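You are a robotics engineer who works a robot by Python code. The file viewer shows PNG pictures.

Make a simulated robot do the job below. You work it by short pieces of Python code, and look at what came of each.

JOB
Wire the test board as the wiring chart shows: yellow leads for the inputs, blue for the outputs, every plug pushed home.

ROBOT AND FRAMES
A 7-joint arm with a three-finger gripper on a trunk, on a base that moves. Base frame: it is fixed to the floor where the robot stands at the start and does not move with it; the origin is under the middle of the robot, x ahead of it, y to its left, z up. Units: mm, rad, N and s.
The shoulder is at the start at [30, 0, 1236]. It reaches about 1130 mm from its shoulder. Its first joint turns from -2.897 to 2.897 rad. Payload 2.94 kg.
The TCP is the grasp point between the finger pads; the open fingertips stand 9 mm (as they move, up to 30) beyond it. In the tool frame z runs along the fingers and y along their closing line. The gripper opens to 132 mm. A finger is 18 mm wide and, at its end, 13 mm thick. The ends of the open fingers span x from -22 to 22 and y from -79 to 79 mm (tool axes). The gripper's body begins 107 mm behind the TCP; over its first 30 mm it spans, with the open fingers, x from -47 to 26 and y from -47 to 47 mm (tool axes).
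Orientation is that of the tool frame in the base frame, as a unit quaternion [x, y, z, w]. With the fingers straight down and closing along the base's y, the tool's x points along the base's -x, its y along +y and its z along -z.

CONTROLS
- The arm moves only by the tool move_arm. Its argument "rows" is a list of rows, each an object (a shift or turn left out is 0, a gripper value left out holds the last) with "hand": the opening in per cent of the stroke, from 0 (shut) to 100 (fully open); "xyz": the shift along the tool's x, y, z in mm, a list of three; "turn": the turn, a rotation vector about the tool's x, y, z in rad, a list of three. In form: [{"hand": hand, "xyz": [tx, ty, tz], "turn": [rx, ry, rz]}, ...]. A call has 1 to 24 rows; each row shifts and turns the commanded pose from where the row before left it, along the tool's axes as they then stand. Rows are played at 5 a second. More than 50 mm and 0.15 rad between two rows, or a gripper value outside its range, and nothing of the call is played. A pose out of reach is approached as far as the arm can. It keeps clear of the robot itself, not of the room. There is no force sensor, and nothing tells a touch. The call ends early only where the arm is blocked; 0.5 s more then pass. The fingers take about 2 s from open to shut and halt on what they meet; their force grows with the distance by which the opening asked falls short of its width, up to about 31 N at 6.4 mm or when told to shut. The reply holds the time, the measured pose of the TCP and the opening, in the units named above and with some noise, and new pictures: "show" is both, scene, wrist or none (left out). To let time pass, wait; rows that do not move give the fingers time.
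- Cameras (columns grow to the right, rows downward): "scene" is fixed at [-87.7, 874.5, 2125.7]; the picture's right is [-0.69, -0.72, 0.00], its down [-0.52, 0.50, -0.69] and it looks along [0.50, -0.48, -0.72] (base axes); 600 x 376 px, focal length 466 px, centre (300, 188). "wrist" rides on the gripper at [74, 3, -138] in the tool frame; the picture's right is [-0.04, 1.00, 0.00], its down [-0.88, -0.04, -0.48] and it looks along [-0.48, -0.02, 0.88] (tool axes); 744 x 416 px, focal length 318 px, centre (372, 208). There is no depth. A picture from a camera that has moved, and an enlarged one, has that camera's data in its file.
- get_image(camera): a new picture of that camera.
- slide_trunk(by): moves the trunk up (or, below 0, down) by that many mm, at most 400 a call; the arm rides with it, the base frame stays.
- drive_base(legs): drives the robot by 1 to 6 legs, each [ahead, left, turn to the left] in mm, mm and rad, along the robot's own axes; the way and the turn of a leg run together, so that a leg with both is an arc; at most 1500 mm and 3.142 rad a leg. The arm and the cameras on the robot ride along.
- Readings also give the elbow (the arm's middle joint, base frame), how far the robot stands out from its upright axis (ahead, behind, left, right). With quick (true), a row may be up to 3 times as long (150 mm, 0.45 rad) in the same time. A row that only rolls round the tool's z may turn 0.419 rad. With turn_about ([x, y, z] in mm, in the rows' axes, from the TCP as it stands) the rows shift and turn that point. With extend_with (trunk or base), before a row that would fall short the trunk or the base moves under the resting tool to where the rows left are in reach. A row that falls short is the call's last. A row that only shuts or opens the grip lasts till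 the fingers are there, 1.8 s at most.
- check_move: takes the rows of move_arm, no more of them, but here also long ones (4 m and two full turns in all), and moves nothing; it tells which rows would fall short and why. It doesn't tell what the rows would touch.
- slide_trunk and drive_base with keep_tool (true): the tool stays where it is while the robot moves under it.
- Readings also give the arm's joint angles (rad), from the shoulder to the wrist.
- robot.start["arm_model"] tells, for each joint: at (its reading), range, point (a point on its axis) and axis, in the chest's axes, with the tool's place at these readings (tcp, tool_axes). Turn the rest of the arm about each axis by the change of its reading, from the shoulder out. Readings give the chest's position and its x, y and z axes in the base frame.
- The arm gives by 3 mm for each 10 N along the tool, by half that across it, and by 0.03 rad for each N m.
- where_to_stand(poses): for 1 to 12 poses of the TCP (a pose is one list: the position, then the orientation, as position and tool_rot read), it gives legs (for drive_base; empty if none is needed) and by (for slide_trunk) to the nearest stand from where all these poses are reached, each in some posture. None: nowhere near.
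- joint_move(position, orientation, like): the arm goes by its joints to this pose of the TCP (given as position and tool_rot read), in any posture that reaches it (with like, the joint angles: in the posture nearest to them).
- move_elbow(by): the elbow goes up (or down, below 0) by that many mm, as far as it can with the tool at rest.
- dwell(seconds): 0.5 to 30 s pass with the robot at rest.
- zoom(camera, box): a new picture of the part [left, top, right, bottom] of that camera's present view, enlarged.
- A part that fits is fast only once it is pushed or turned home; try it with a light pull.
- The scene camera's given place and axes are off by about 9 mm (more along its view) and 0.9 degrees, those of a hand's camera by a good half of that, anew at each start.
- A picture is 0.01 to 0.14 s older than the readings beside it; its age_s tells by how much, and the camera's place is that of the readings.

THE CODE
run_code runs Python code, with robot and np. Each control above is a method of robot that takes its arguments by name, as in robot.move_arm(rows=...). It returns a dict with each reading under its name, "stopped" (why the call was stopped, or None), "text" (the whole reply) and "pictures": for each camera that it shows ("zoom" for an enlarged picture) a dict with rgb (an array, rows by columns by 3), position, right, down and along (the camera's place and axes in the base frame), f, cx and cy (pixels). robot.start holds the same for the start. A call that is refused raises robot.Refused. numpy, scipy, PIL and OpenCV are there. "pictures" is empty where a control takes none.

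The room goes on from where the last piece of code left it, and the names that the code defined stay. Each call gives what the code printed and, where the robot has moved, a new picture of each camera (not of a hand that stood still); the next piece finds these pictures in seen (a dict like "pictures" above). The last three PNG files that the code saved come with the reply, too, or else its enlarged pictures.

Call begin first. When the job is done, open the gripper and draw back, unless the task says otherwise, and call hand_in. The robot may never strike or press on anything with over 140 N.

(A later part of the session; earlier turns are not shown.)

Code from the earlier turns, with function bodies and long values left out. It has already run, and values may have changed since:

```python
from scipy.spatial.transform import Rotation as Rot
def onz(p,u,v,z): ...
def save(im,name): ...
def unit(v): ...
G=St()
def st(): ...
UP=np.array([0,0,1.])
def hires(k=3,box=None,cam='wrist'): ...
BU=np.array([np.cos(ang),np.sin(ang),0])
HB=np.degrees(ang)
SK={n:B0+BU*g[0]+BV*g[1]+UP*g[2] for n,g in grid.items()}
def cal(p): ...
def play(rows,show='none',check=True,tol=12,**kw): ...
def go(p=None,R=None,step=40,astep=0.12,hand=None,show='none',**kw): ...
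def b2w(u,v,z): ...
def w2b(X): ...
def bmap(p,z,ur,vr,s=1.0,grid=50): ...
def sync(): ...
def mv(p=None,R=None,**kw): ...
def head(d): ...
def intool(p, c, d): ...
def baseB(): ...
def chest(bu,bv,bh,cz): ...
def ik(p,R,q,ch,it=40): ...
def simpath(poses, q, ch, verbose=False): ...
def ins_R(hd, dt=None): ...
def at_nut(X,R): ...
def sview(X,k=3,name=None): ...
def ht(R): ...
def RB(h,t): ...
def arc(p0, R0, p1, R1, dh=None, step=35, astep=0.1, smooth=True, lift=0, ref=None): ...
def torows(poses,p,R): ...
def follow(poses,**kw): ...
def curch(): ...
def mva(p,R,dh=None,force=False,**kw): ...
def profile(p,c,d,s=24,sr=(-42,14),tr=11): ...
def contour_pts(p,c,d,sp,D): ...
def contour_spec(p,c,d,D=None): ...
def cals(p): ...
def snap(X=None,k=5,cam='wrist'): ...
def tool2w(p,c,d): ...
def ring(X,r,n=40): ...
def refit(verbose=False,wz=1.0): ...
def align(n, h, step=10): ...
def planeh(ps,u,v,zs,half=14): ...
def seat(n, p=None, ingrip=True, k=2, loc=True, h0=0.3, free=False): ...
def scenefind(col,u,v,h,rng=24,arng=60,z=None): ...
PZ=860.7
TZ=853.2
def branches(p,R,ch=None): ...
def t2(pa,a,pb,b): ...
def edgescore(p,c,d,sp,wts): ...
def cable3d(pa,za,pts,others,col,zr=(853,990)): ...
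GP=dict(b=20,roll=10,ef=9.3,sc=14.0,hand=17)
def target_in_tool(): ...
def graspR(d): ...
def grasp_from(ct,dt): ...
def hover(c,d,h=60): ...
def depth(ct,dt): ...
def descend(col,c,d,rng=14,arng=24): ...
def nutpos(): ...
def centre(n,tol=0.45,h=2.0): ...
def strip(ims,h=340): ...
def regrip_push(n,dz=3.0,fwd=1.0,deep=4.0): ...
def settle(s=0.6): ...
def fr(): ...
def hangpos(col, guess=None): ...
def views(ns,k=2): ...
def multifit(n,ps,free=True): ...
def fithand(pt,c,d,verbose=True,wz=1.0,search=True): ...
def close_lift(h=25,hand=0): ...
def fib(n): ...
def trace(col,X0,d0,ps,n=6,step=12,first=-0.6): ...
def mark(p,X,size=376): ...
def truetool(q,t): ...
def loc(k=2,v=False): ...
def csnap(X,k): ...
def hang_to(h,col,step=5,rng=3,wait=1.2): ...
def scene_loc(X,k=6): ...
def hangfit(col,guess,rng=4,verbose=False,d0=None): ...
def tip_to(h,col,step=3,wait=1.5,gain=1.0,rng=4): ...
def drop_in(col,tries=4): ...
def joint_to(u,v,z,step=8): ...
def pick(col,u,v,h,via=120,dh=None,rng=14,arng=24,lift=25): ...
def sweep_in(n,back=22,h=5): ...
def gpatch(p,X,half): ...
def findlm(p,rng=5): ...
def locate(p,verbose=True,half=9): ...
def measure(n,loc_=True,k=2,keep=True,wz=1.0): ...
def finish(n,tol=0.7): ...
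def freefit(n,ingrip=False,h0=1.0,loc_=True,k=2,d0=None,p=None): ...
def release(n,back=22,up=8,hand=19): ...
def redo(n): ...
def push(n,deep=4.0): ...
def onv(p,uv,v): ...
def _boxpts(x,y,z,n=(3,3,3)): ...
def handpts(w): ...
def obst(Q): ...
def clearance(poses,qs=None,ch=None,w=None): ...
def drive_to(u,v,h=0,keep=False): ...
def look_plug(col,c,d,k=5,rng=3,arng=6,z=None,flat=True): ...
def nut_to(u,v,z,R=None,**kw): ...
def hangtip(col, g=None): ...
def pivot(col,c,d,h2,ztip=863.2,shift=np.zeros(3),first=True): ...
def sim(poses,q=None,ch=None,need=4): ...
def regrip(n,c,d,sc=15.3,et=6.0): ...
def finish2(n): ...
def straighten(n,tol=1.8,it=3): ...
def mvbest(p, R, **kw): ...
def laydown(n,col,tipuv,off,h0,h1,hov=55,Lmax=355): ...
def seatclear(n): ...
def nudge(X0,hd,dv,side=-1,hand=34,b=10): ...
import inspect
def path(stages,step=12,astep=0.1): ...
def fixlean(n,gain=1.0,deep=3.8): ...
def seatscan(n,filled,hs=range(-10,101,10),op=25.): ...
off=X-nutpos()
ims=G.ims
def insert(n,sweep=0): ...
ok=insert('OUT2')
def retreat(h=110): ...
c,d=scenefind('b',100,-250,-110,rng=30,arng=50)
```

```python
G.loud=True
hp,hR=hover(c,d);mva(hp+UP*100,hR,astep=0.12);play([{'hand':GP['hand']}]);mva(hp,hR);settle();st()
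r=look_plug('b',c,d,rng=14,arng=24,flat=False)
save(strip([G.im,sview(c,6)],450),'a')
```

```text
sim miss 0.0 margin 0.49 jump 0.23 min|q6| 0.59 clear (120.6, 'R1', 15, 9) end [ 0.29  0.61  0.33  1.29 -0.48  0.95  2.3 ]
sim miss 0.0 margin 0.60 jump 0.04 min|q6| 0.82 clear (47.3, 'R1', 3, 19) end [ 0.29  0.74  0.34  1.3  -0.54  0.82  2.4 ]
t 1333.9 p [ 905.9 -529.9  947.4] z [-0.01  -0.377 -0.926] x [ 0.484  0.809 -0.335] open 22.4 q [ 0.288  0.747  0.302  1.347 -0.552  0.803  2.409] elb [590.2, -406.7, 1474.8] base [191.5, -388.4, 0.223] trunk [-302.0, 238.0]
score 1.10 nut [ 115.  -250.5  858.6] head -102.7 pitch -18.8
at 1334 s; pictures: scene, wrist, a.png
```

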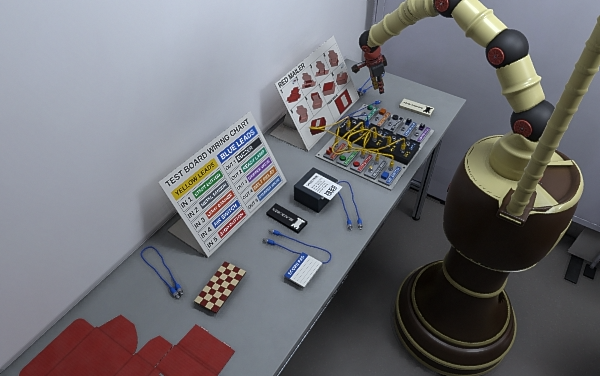

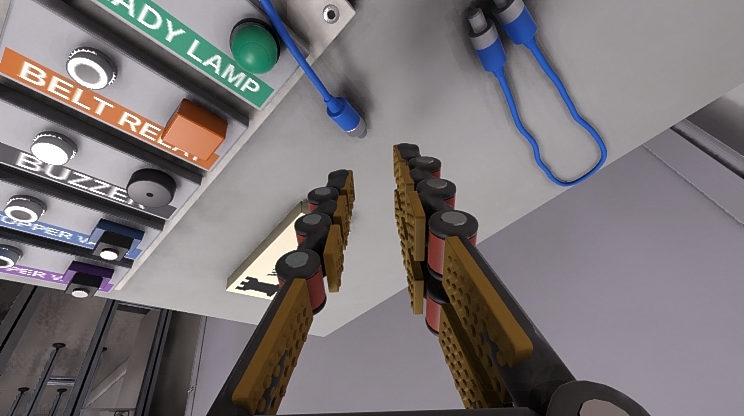

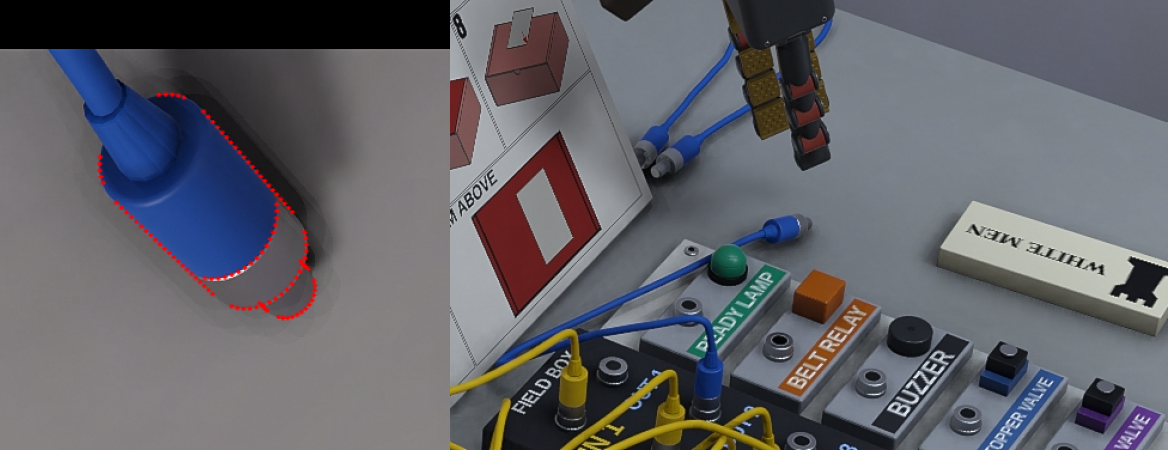

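```python
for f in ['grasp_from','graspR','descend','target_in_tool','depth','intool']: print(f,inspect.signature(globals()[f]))
c,d=r[0],r[1];print(r)
gp,gR=grasp_from(c,d);print(gR.T@d,gR.T@(c-gp),ht(gR),gR[:,1])
import dis
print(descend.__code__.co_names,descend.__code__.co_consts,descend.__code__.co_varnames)
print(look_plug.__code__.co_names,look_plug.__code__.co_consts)
```

```text
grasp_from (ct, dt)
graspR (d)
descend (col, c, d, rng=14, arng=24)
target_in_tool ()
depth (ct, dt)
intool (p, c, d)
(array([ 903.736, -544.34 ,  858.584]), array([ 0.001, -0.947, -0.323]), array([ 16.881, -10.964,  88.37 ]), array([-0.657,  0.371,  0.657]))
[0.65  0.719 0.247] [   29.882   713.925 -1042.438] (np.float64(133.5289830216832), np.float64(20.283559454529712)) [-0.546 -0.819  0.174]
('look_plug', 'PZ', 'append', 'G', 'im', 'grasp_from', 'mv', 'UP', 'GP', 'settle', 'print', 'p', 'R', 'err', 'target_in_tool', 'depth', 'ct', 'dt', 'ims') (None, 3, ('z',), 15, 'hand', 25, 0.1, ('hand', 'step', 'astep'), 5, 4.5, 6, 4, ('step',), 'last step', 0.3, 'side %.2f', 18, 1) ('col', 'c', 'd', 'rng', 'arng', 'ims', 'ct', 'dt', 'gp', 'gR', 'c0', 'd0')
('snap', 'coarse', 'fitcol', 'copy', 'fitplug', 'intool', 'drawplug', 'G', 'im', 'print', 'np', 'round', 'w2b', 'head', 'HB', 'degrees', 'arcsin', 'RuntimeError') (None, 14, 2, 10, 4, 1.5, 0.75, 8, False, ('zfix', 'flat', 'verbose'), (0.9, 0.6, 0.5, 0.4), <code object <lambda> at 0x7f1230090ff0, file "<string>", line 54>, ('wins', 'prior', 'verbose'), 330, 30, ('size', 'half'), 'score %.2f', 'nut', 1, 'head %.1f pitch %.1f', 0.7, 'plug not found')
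at 1334 s; pictures: none, as the robot has not moved
```

```python
gp,gR=grasp_from(r[2],r[3]);print(gR.T@d,gR.T@(c-gp),ht(gR),gR[:,1],target_in_tool())
R2=graspR(d);print(R2.T@d,ht(R2))
```

```text
[-0.781 -0.055  0.622] [-13.543   0.972  31.462] (np.float64(-102.75152355453697), np.float64(20.28355945452971)) [0.985 0.001 0.174] (array([-13.626,   0.7  ,  32.07 ]), array([-0.94 ,  0.   ,  0.342]))
[-0.781 -0.056  0.622] (np.float64(-102.71817269300904), np.float64(20.28355945452971))
at 1334 s; pictures: none, as the robot has not moved
```

```python
def graspP(c,d):
    d0=unit([d[0],d[1],0]);R=graspR(d0);ax=np.cross(d0,d);s=np.linalg.norm(ax)
    if s>1e-6: R=Rot.from_rotvec(ax/s*np.arcsin(s)).as_matrix()@R
    c0,_=target_in_tool();return c-R@c0,R
def descend2(col,c,d,hs=(55,25,5)):
    ims=[]
    for h in hs+(0,):
        c,d,ct,dt=look_plug(col,c,d,rng=5,arng=8,flat=False);ims.append(G.im)
        cw,dw=G.p+G.R@ct,G.R@dt;gp,gR=graspP(cw,dw)
        if h>20: mva(gp+UP*h,gR,step=10)
        else: mv(gp+UP*h,gR,step=5)
        settle()
    c,d,G.ct,G.dt=look_plug(col,c,d,rng=3,arng=6,flat=False);ims.append(G.im);print(depth(G.ct,G.dt),np.round(G.ct,1),np.round(G.dt,3));G.ims=ims;return c,d
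gp,gR=graspP(c,d);print(gR.T@d,ht(gR));print(clearance([(gp,gR)]))
c,d=descend2('b',c,d)
save(strip(G.ims,280),'a')
```

```text
[-0.94  -0.     0.342] (np.float64(-105.97319487545022), np.float64(0.9267405138628523))
(38.2, 'R1', 0, 22)
score 1.19 nut [ 115.1 -250.3  858.9] head -102.8 pitch -18.9
sim miss 0.0 margin 0.64 jump 0.22 min|q6| 0.53 clear (43.2, 'R1', 6, 2) end [0.44 0.63 0.39 1.42 0.03 0.54 1.38]
score 1.18 nut [ 113.8 -250.   858.8] head -103.2 pitch -17.7
sim miss 0.0 margin 0.84 jump 0.02 min|q6| 0.48 clear (38.9, 'R1', 3, 12) end [ 0.43  0.67  0.39  1.42 -0.02  0.48  1.44]
score 1.18 nut [ 113.8 -250.3  859.3] head -103.2 pitch -17.5
score 1.18 nut [ 114.6 -249.4  859.9] head -103.0 pitch -17.7
score 1.18 nut [ 113.1 -249.8  859.9] head -103.0 pitch -17.8
depth past axis: outer finger 9.2 thumb 4.7 third 0.3; nut ahead of centre 15.1 [-14.1   0.4  32.4] [-0.939  0.006  0.343]
at 1341 s; pictures: scene, wrist, a.png
```

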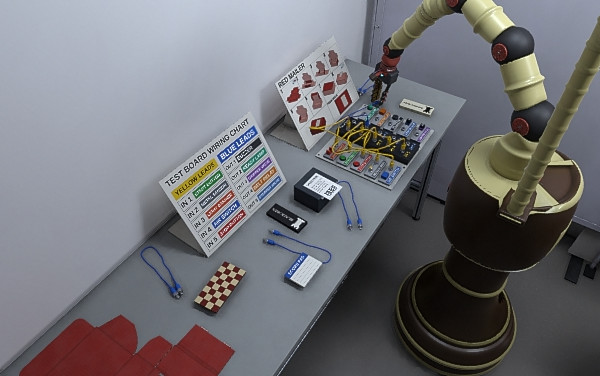

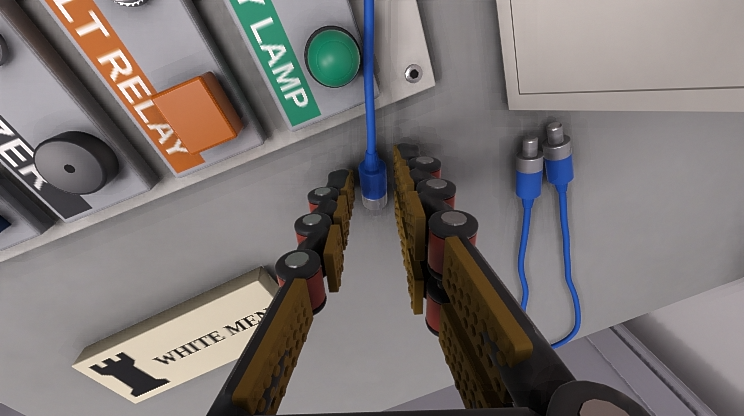

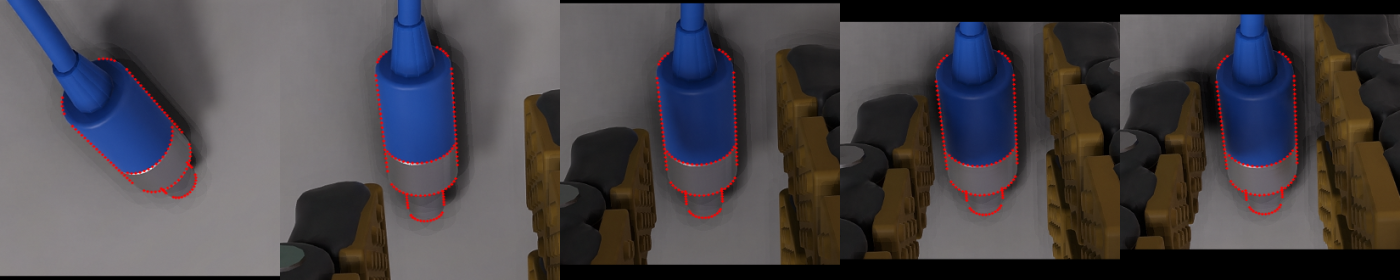

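```python
dl=G.R[:,2]*1.0;go(G.cp+dl,step=2);settle();G.ct=G.ct-np.array([0,0,1.0])
close_lift(25)
save(strip([G.im,sview(c,6)],400),'a')
```

```text
inliers [(55, 111)]
in hand [-14.293   0.559  31.746] [-0.929 -0.002  0.371] moved [-0.145  0.152  0.349]
opening 14.8 depth past axis: outer finger 10.9 thumb 6.1 third 1.3; nut ahead of centre 15.4
at 1346 s; pictures: scene, wrist, a.png
```

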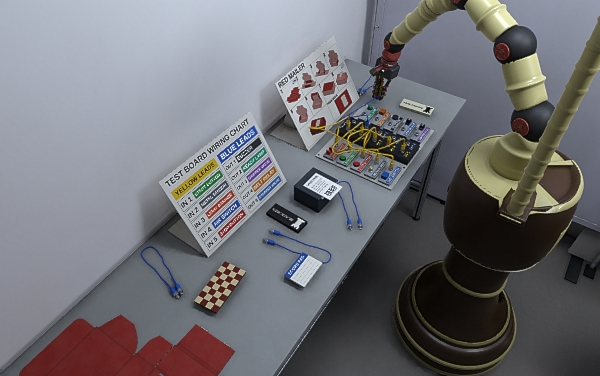

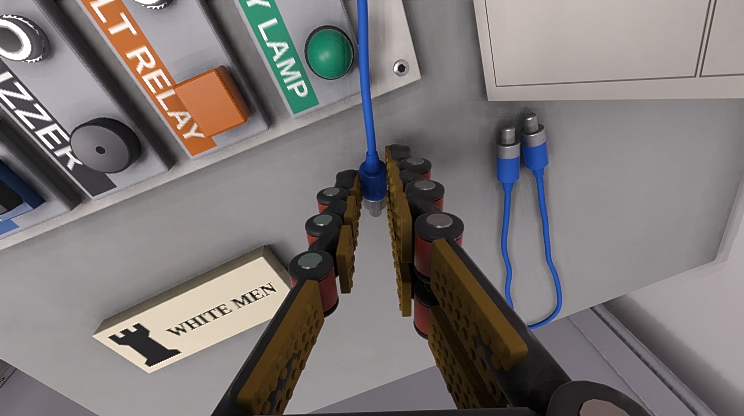

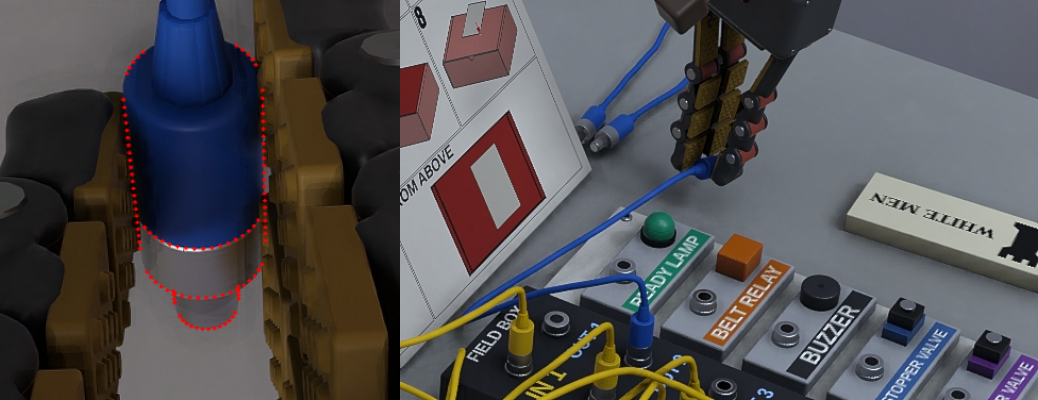

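```python
nut_to(100,-235,980,step=8);nut_to(70,-200,1050,ins_R(30),step=12);settle(0.5)
drive_to(-530,220,keep=True);settle(0.5);st()
print(branches(at_nut(SK['READY'],ins_R(-10)),ins_R(-10)));seatscan('READY',[],range(-25,6,5))
save(strip([sview(b2w(120,-100,950),5)],450),'a')
```

```text
sim miss 0.0 margin 0.84 jump 0.01 min|q6| 0.49 clear (36.9, 'R1', 3, 2) end [ 0.42  0.48  0.41  1.48 -0.02  0.6   1.46]
sim miss 0.0 margin 0.85 jump 0.11 min|q6| 0.61 clear (85.6, 'R1', 0, 9) end [0.85 0.45 0.53 1.72 1.57 1.15 0.48]
base [-526.596  214.459   -0.582] tcp [  46.89  -217.673 1075.4  ]
t 1359.0 p [ 829.2 -528.  1075.9] z [ 0.681  0.63  -0.374] x [0.275 0.254 0.927] open 14.8 q [1.033 0.67  0.419 1.403 1.34  1.264 0.681] elb [448.9, -487.5, 1483.5] base [175.2, -233.1, 0.213] trunk [-306.0, 234.0]
[array([0.676, 0.768, 0.554, 1.763, 2.619, 1.143, 0.026])]
READY  -25:5(OUT3) -20:11(R1) -15:11(R1) -10:10(R2) -5:6(R2) 0:1(R2) 5:0(R2)
at 1359 s; pictures: scene, wrist, a.png
```

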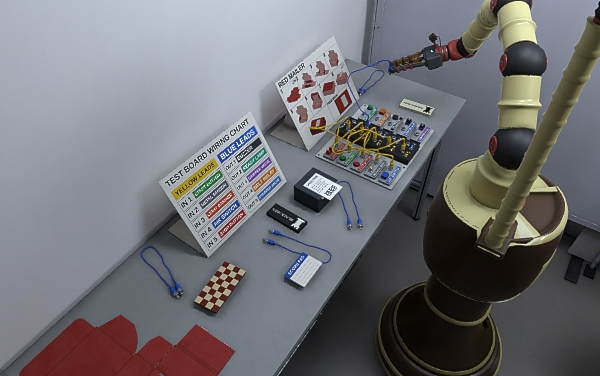

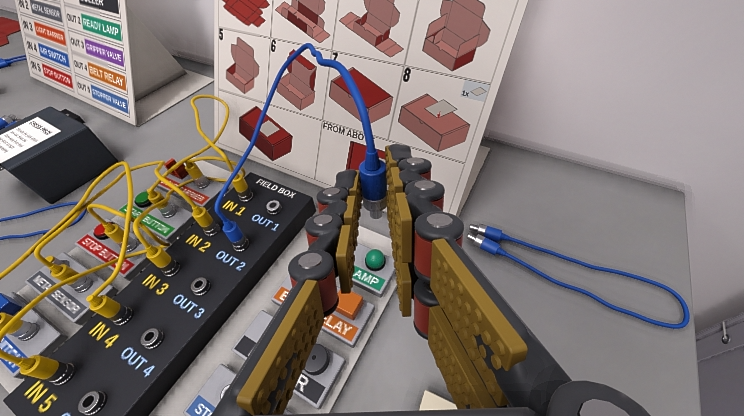

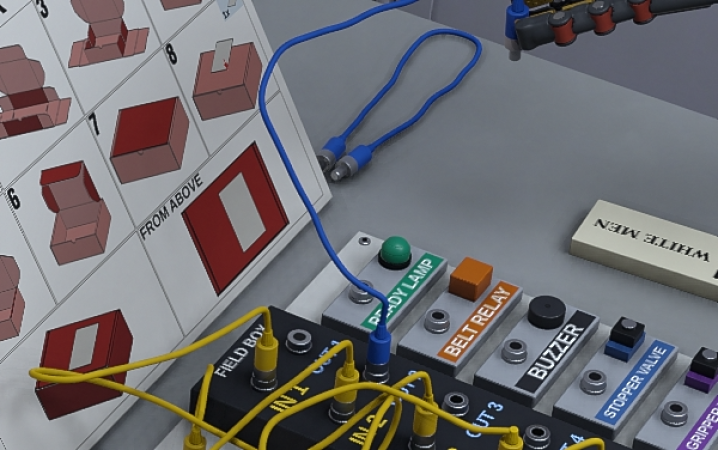

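```python
nut_to(120,-118,945,ins_R(-11),step=10);settle(1);st()
measure('READY');seatclear('READY')
save(strip([G.im,sview(b2w(120,-100,920),6)],450),'a')
```

```text
sim miss 0.0 margin 0.23 jump 0.10 min|q6| 1.03 clear (40.3, 'R1', 18, 5) end [0.67 0.6  0.58 1.83 2.63 1.08 0.07]
t 1364.0 p [ 856.  -412.5  971.1] z [ 0.927  0.029 -0.375] x [0.375 0.014 0.927] open 14.8 q [0.667 0.466 0.785 1.705 2.615 1.031 0.096] elb [499.1, -369.7, 1473.4] base [175.2, -233.1, 0.213] trunk [-306.0, 234.0]
tip-socket [ 1.57  2.01 54.82] lean [-4.4  0.5] in hand [-14.5   0.7  30.6] [-0.953  0.003  0.302]
clearance at seat [(14.3, 'BELT'), (14.9, 'R1'), (15.9, 'R2'), (19.1, 'fieldbox')]
at 1364 s; pictures: scene, wrist, a.png
```

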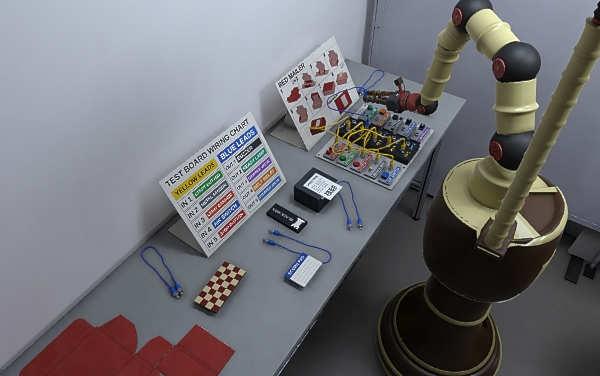

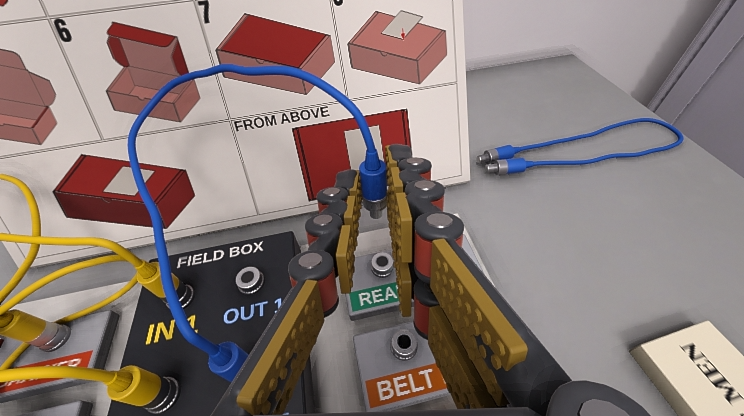

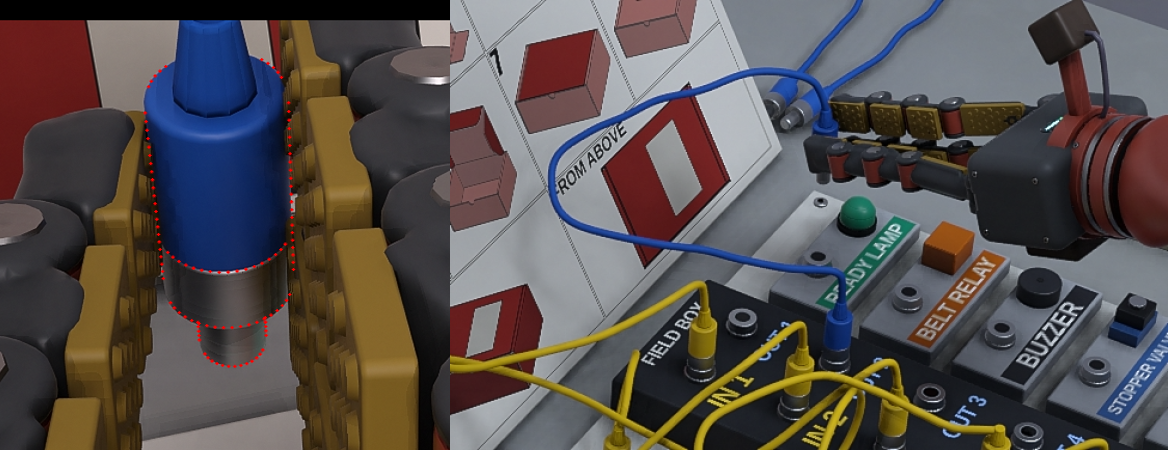

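```python
G.loud=False
align('READY',25);measure('READY');seatclear('READY');st()
save(strip([G.im,sview(b2w(90,-100,900),6)],450),'a')
```

```text
tip-socket [-0.34  0.48 25.01] lean [-0.1 -0.1] in hand [-14.5   0.7  30.6] [-0.954  0.004  0.3  ]
clearance at seat [(9.9, 'BELT'), (12.7, 'fieldbox'), (15.3, 'R1'), (15.7, 'R2')]
t 1366.2 p [ 851.1 -414.6  939. ] z [ 0.953  0.033 -0.302] x [0.302 0.008 0.953] open 14.8 q [0.686 0.562 0.836 1.632 2.616 1.173 0.059] elb [512.5, -383.5, 1428.7] base [175.2, -233.1, 0.213] trunk [-306.0, 234.0]
at 1366 s; pictures: scene, wrist, a.png
```

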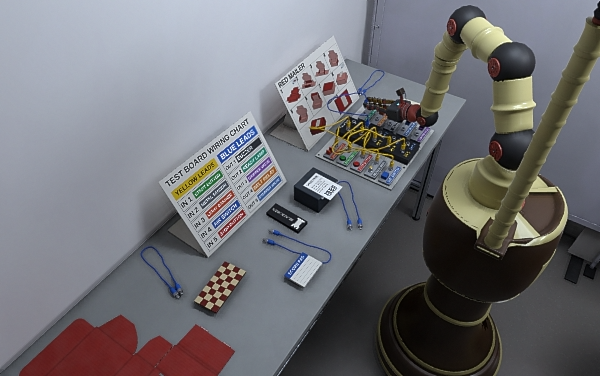

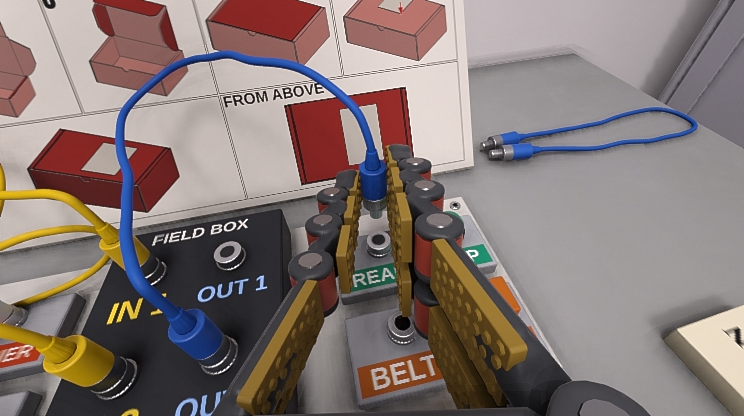

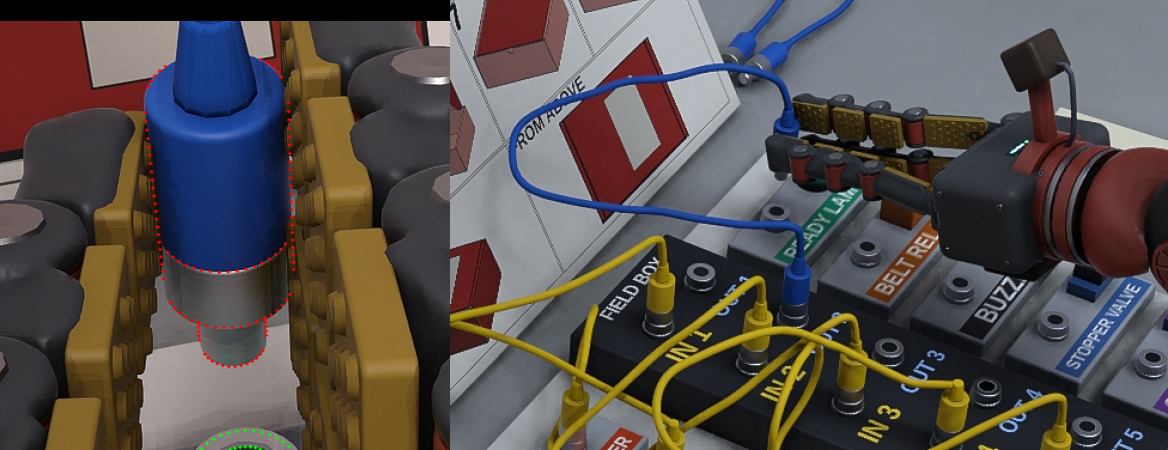

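```python
ok=insert('READY');print(ok)
save(strip(G.ims,330),'a')
```

```text
tip-socket [-0.9  -0.27  9.7 ] lean [0.1 0. ] in hand [-14.6   0.7  30.5] [-0.954  0.007  0.298]
tip-socket [ 1.67 -0.61  1.97] lean [0.1 0. ] in hand [-14.6   0.7  30.5] [-0.954  0.007  0.298]
tip-socket [-0.36 -0.9   1.63] lean [0.1 0.1] in hand [-14.6   0.7  30.5] [-0.954  0.006  0.298]
tip-socket [-0.01 -0.2   1.58] lean [0.2 0.1] in hand [-14.6   0.7  30.6] [-0.954  0.005  0.3  ]
centred True
lag [0.634 0.9   1.779]
tip-socket [-0.75  0.04 -3.05] lean [-2.  -0.5] in hand [-14.6   0.8  30.1] [-0.963  0.015  0.271]
pushed, lag [0.134 0.2   5.179] 14.8
READY fit 21 gap -0.65 top leans fwd/right [ 2.5 -0.5]
pull, lag [ 0.534  0.3   -0.421]
READY fit 21 gap -0.77 top leans fwd/right [ 2.8 -0.6]
READY fit 21 gap -0.76 top leans fwd/right [ 2.6 -0.6]
READY fit 21 gap -0.82 top leans fwd/right [ 2.5 -0.4]
home True
READY fit 70 gap -0.52 top leans fwd/right [ 1.8 -0.5]
RESULT READY [-0.52  1.86]
True
at 1385 s; pictures: scene, wrist, a.png
```

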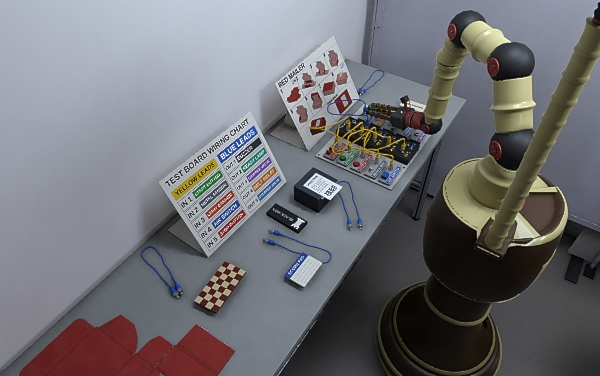

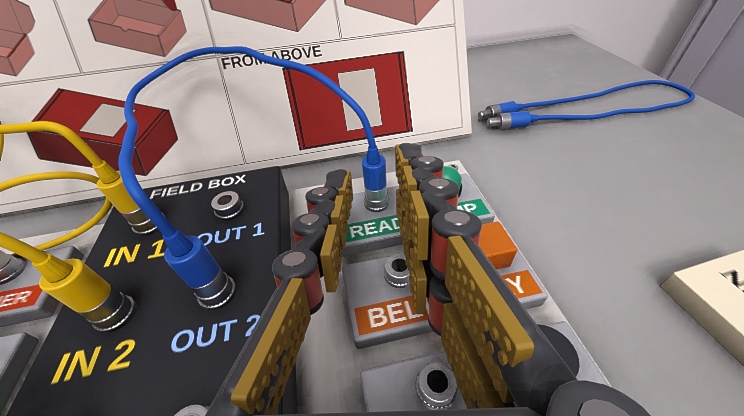

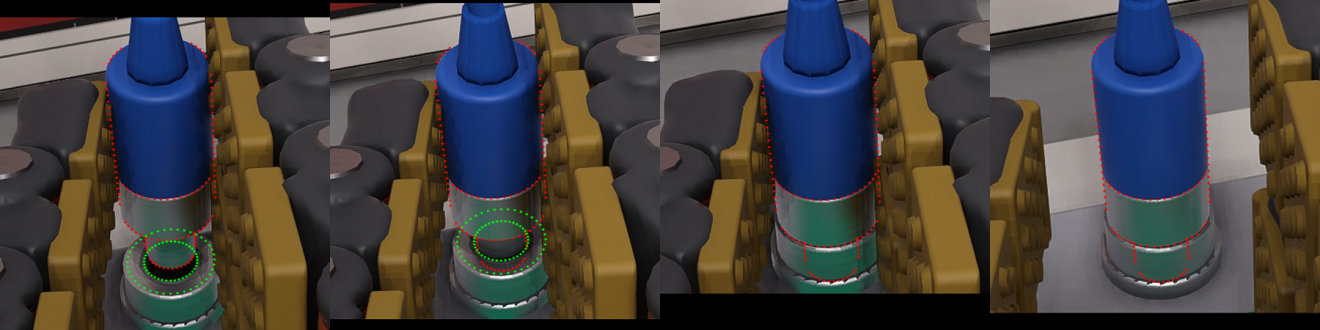

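```python
retreat(130);mva(b2w(80,-200,1120),RB(-110,-10),step=25);mva(b2w(100,-250,1120),RB(0,10),step=25);settle()
drive_to(-520,-200,keep=True)
mva(b2w(215,-320,990),RB(90,10),step=25);play([{'hand':60}]);settle();st()
p=hires(2);m=bmap(p,120,320,-480,-200,PZ-3,3) if False else None
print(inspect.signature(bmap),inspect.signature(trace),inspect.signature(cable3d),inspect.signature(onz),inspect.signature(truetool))
save(p['rgb'],'a')
```

```text
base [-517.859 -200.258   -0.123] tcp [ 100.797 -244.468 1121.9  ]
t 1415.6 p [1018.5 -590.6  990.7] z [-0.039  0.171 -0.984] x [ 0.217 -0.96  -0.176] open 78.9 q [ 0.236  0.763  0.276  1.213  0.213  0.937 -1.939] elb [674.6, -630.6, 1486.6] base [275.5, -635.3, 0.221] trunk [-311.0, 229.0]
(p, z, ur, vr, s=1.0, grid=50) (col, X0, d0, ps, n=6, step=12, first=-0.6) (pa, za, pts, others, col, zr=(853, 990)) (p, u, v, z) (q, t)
at 1416 s; pictures: scene, wrist, a.png
```

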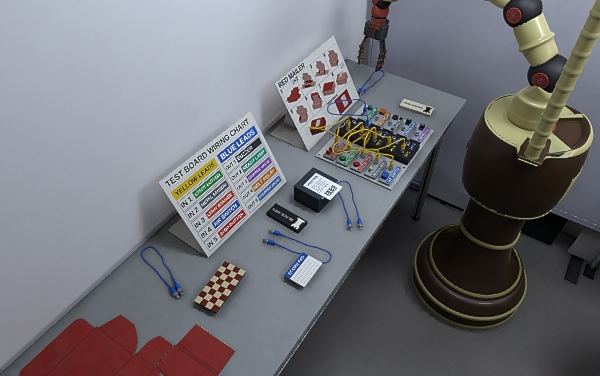

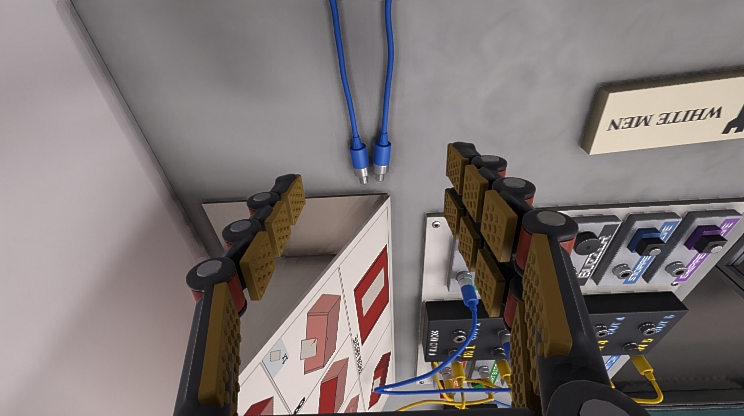

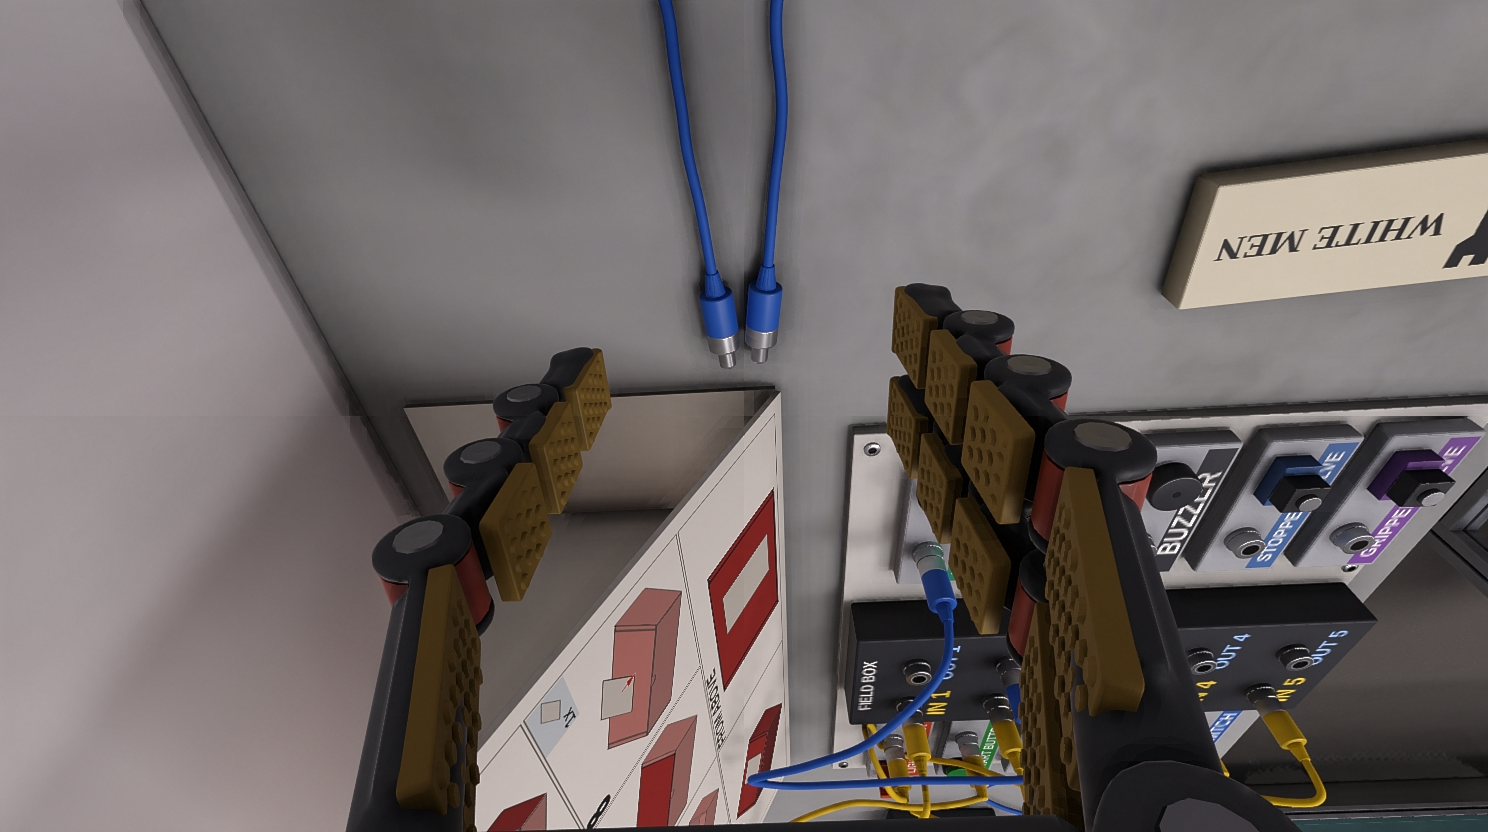

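```python
pc=cal(p)
for px in [(762,345),(722,350),(768,265),(712,268),(775,190),(696,190),(780,110),(680,110)]: print(px,np.round(w2b(onz(pc,*px,TZ+5)),1))
Xc=onz(pc,775,190,TZ+3);R=RB(90,0)
play([{'hand':12}]);w=G.r['opening'];print(w)
mva(Xc-R@np.array([0,0.7,29.])+UP*30,R,step=10);settle()
a=snap(Xc,3);save(a['rgb'],'a')
```

```text
(762, 345) [ 212.5 -258.9  858.2]
(722, 350) [ 231.4 -257.4  858.2]
(768, 265) [ 208.4 -299.   858.2]
(712, 268) [ 232.5 -299.1  858.2]
(775, 190) [ 204.6 -330.9  858.2]
(696, 190) [ 235.9 -332.8  858.2]
(780, 110) [ 201.9 -360.2  858.2]
(680, 110) [ 238.8 -362.4  858.2]
15.6
at 1420 s; pictures: scene, wrist, a.png
```

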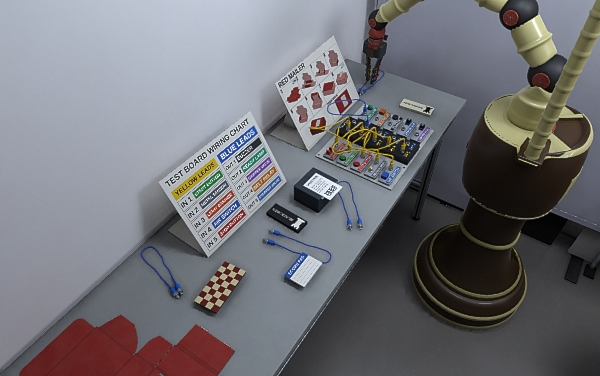

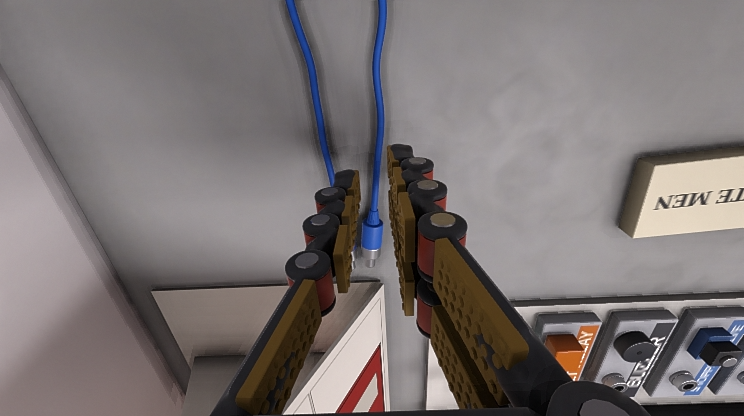

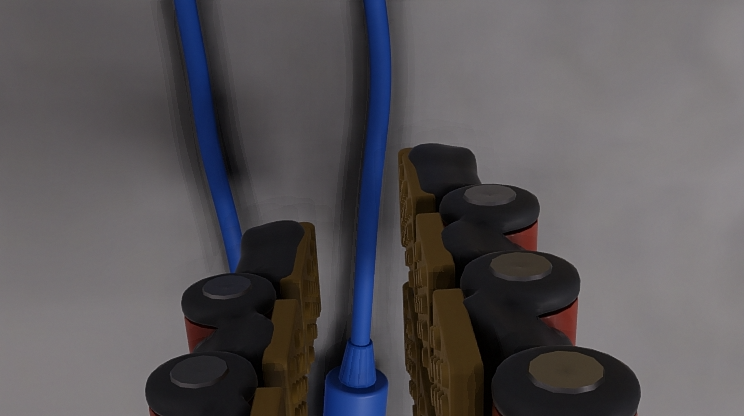

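```python
sync();go(G.cp-UP*20,step=8);go(G.cp-UP*11.5,step=3);settle();print(G.p-G.cp,G.p[2]-29-TZ)
play([{'hand':5}]);settle(0.5);ims=[snap(Xc,3)['rgb']];print(G.r['opening'])
mv(G.cp-BU*50,RB(104,0),step=3,astep=0.02);settle(0.5);ims.append(snap(Xc-BU*30,2)['rgb'])
play([{'hand':12}]);settle(0.5);go(G.cp+UP*70,step=8);settle(1.5)
save(strip(ims,330),'a')
```

```text
[-1.6 -0.5 -0.2] 0.39999999999997726
7.5
at 1433 s; pictures: scene, wrist, a.png
```

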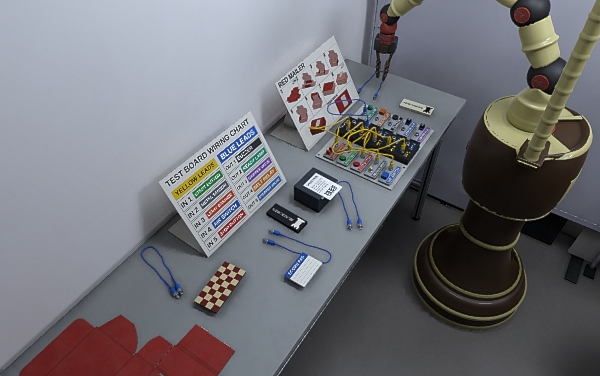

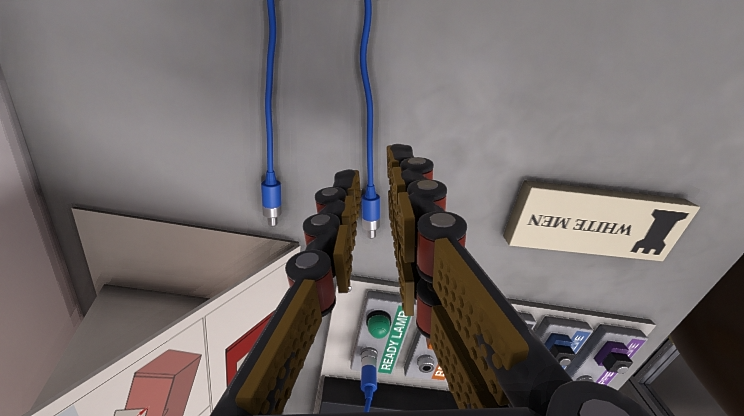

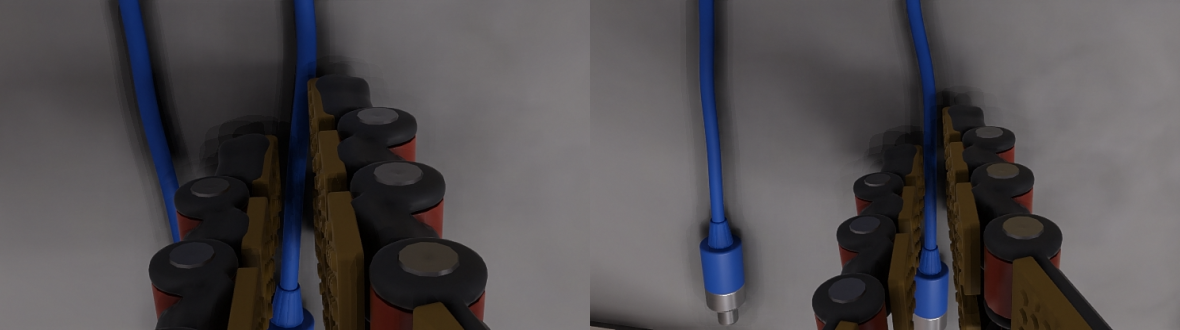

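```python
pc=cal(seen['wrist']);X=onz(pc,273,216,PZ);X2=onz(pc,270,182,PZ);print(w2b(X),head(unit(X-X2))-HB)
u,v,_=w2b(X);G.loud=True
ok=pick('b',u,v,head(unit(X-X2))-HB,via=0,rng=12,arng=20);print(ok)
save(strip(G.ims,330),'a')
```

```text
[ 227.959 -258.253  860.7  ] 96.70010281771114
sim miss 0.0 margin 0.61 jump 0.14 min|q6| 0.80 clear (31.6, 'mailer', 4, 8) end [ 0.21  1.07  0.16  0.91  0.29  1.29 -1.99]
score 1.20 nut [ 229.6 -258.6  858.6] head 94.6 pitch -0.5
score 1.19 nut [ 230.2 -259.7  859.8] head 94.4 pitch -0.3
score 1.17 nut [ 229.3 -260.4  859.4] head 94.4 pitch -0.4
last step [ 0.289 -0.83  -2.417]
meas-cmd [0.311 2.13  1.217] rot [0. 0. 0.]
score 1.18 nut [ 228.1 -258.4  860.7] head 94.5 pitch -0.1
depth past axis: outer finger 8.8 thumb 4.3 third -0.2; nut ahead of centre 13.3 side 1.38
correct [-0.937 -1.576 -0.637]
score 1.13 nut [ 229.8 -259.7  859.5] head 94.5 pitch -0.5
depth past axis: outer finger 11.0 thumb 6.4 third 1.9; nut ahead of centre 15.1
inliers [(55, 111)]
in hand [-14.163   0.509  30.79 ] [-0.937  0.     0.35 ] moved [-0.048  0.477 -0.009]
opening 15.1 depth past axis: outer finger 11.0 thumb 6.4 third 1.9; nut ahead of centre 15.1
True
at 1446 s; pictures: scene, wrist, a.png
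```

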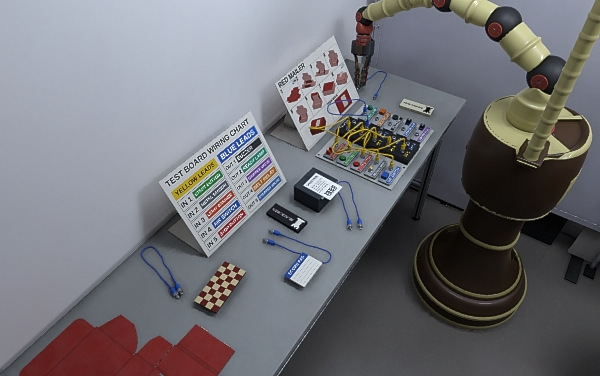

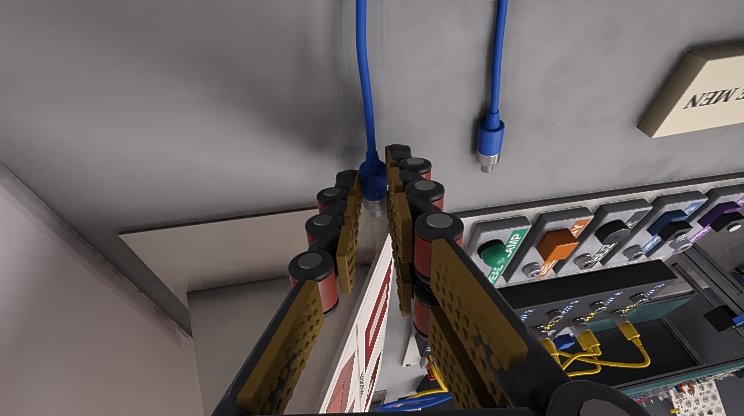

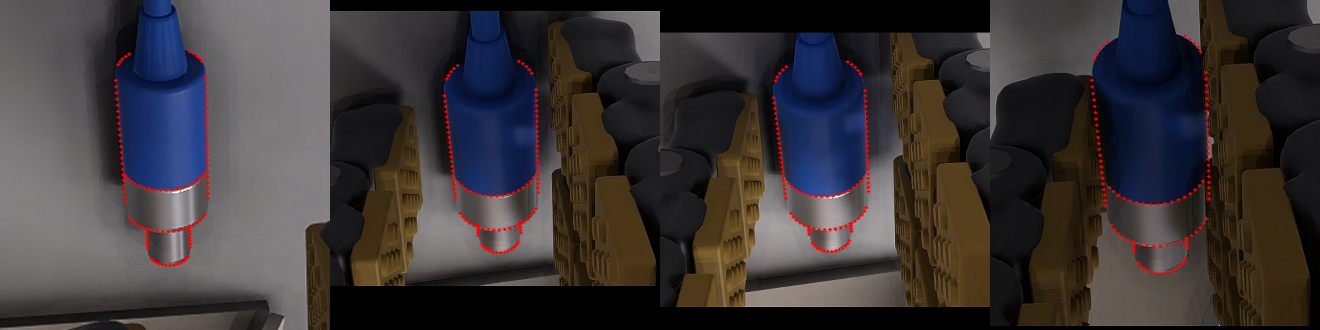

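```python
G.loud=False
nut_to(220,-285,1000,step=8);nut_to(180,-310,1150,RB(80,10),step=8);ims=[sview(b2w(180,-330,950),4)]
nut_to(150,-300,1320,RB(50,10),step=7);settle(1.5);ims.append(sview(b2w(180,-330,950),4))
nut_to(120,-340,1320,RB(-90,-5),step=10,astep=0.08);nut_to(100,-370,1310,ins_R(25),step=10,astep=0.08);settle(1);st()
drive_to(-560,20,keep=True);settle(3)
X=hangtip('b');off=X-nutpos();ims.append(sview(X+UP*30,5))
save(strip(ims,300),'a')
```

```text
t 1480.8 p [ 896.4 -678.8 1335.2] z [ 0.739  0.575 -0.35 ] x [0.276 0.216 0.937] open 15.1 q [ 0.705 -0.099  0.449  1.909  1.545  1.023  0.967] elb [389.5, -675.1, 1662.1] base [275.5, -635.3, 0.221] trunk [-307.0, 233.0]
base [-558.12    24.936   -0.066] tcp [  78.459 -373.627 1335.6  ]
hanging tip [ 149. -344.  965.] score 1.78 from nut [  49.   20. -347.]
at 1489 s; pictures: scene, wrist, a.png
```

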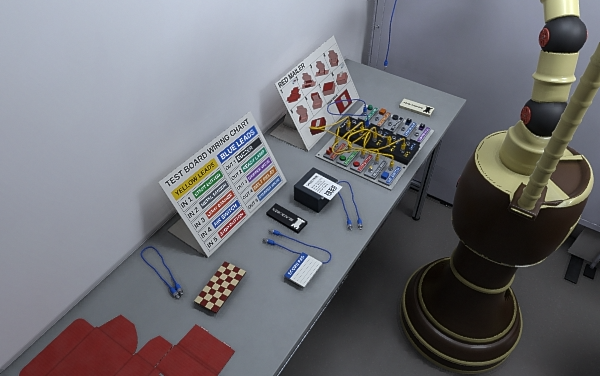

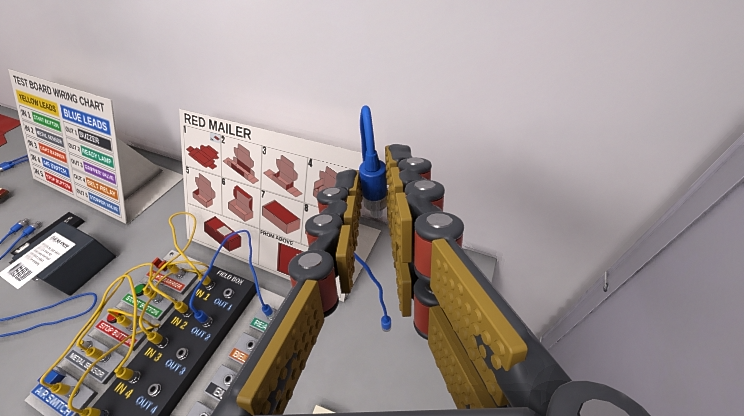

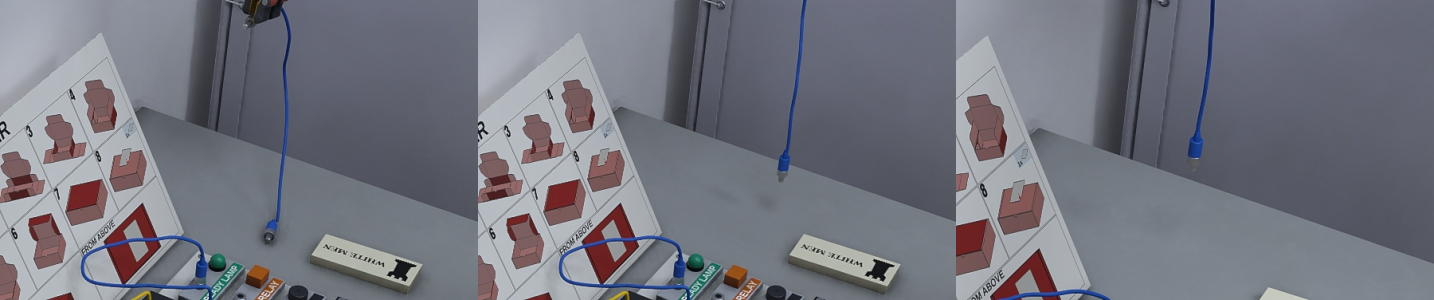

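```python
drive_to(-545,210,keep=True);nut_to(170,-400,1310,ins_R(-8),step=8,astep=0.06);settle(3);st()
X=hangtip('b');off=X-nutpos();G.loud=True
laydown('BELT','b',(250,-420),off,-8,-10,hov=70,Lmax=330);G.loud=False
ims=G.ims;measure('BELT');seatclear('BELT');st()
save(strip(ims+[G.im],330),'a')
```

```text
base [-549.074  203.973    0.048] tcp [  81.785 -377.047 1335.5  ]
t 1500.4 p [ 964.8 -677.5 1333.8] z [ 0.934  0.075 -0.349] x [0.349 0.024 0.937] open 15.1 q [0.946 0.515 0.279 1.203 1.508 0.74  1.318] elb [409.7, -436.9, 1567.4] base [155.7, -248.3, 0.224] trunk [-307.0, 233.0]
hanging tip [ 218. -410.  963.] score 1.78 from nut [  49.  -12. -347.]
sim miss 0.0 margin 0.72 jump 0.01 min|q6| 0.71 clear (221.3, 'walls', 9, 2) end [0.91 0.66 0.27 1.14 1.6  0.71 1.21]
sim miss 0.0 margin 0.72 jump 0.01 min|q6| 0.71 clear (221.3, 'walls', 8, 2) end [0.91 0.7  0.28 1.16 1.67 0.72 1.11]
sim miss 0.0 margin 0.29 jump 0.04 min|q6| 0.72 clear (50.9, 'R2', 39, 5) end [0.74 0.56 0.62 1.9  2.57 1.16 0.04]
tip-socket [ 1.38 -0.62 60.59] lean [-1.  -0.9] in hand [-14.1   0.8  30.6] [-0.941  0.017  0.338]
clearance at seat [(12.7, 'BUZZ'), (15.3, 'R2'), (15.4, 'R3'), (19.0, 'fieldbox')]
t 1517.7 p [ 796.3 -430.5  975.5] z [ 0.934  0.052 -0.355] x [0.354 0.02  0.935] open 15.1 q [0.745 0.26  1.054 1.623 2.513 1.045 0.127] elb [434.5, -378.2, 1467.7] base [155.7, -248.3, 0.224] trunk [-300.0, 240.0]
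at 1518 s; pictures: scene, wrist, a.png
```

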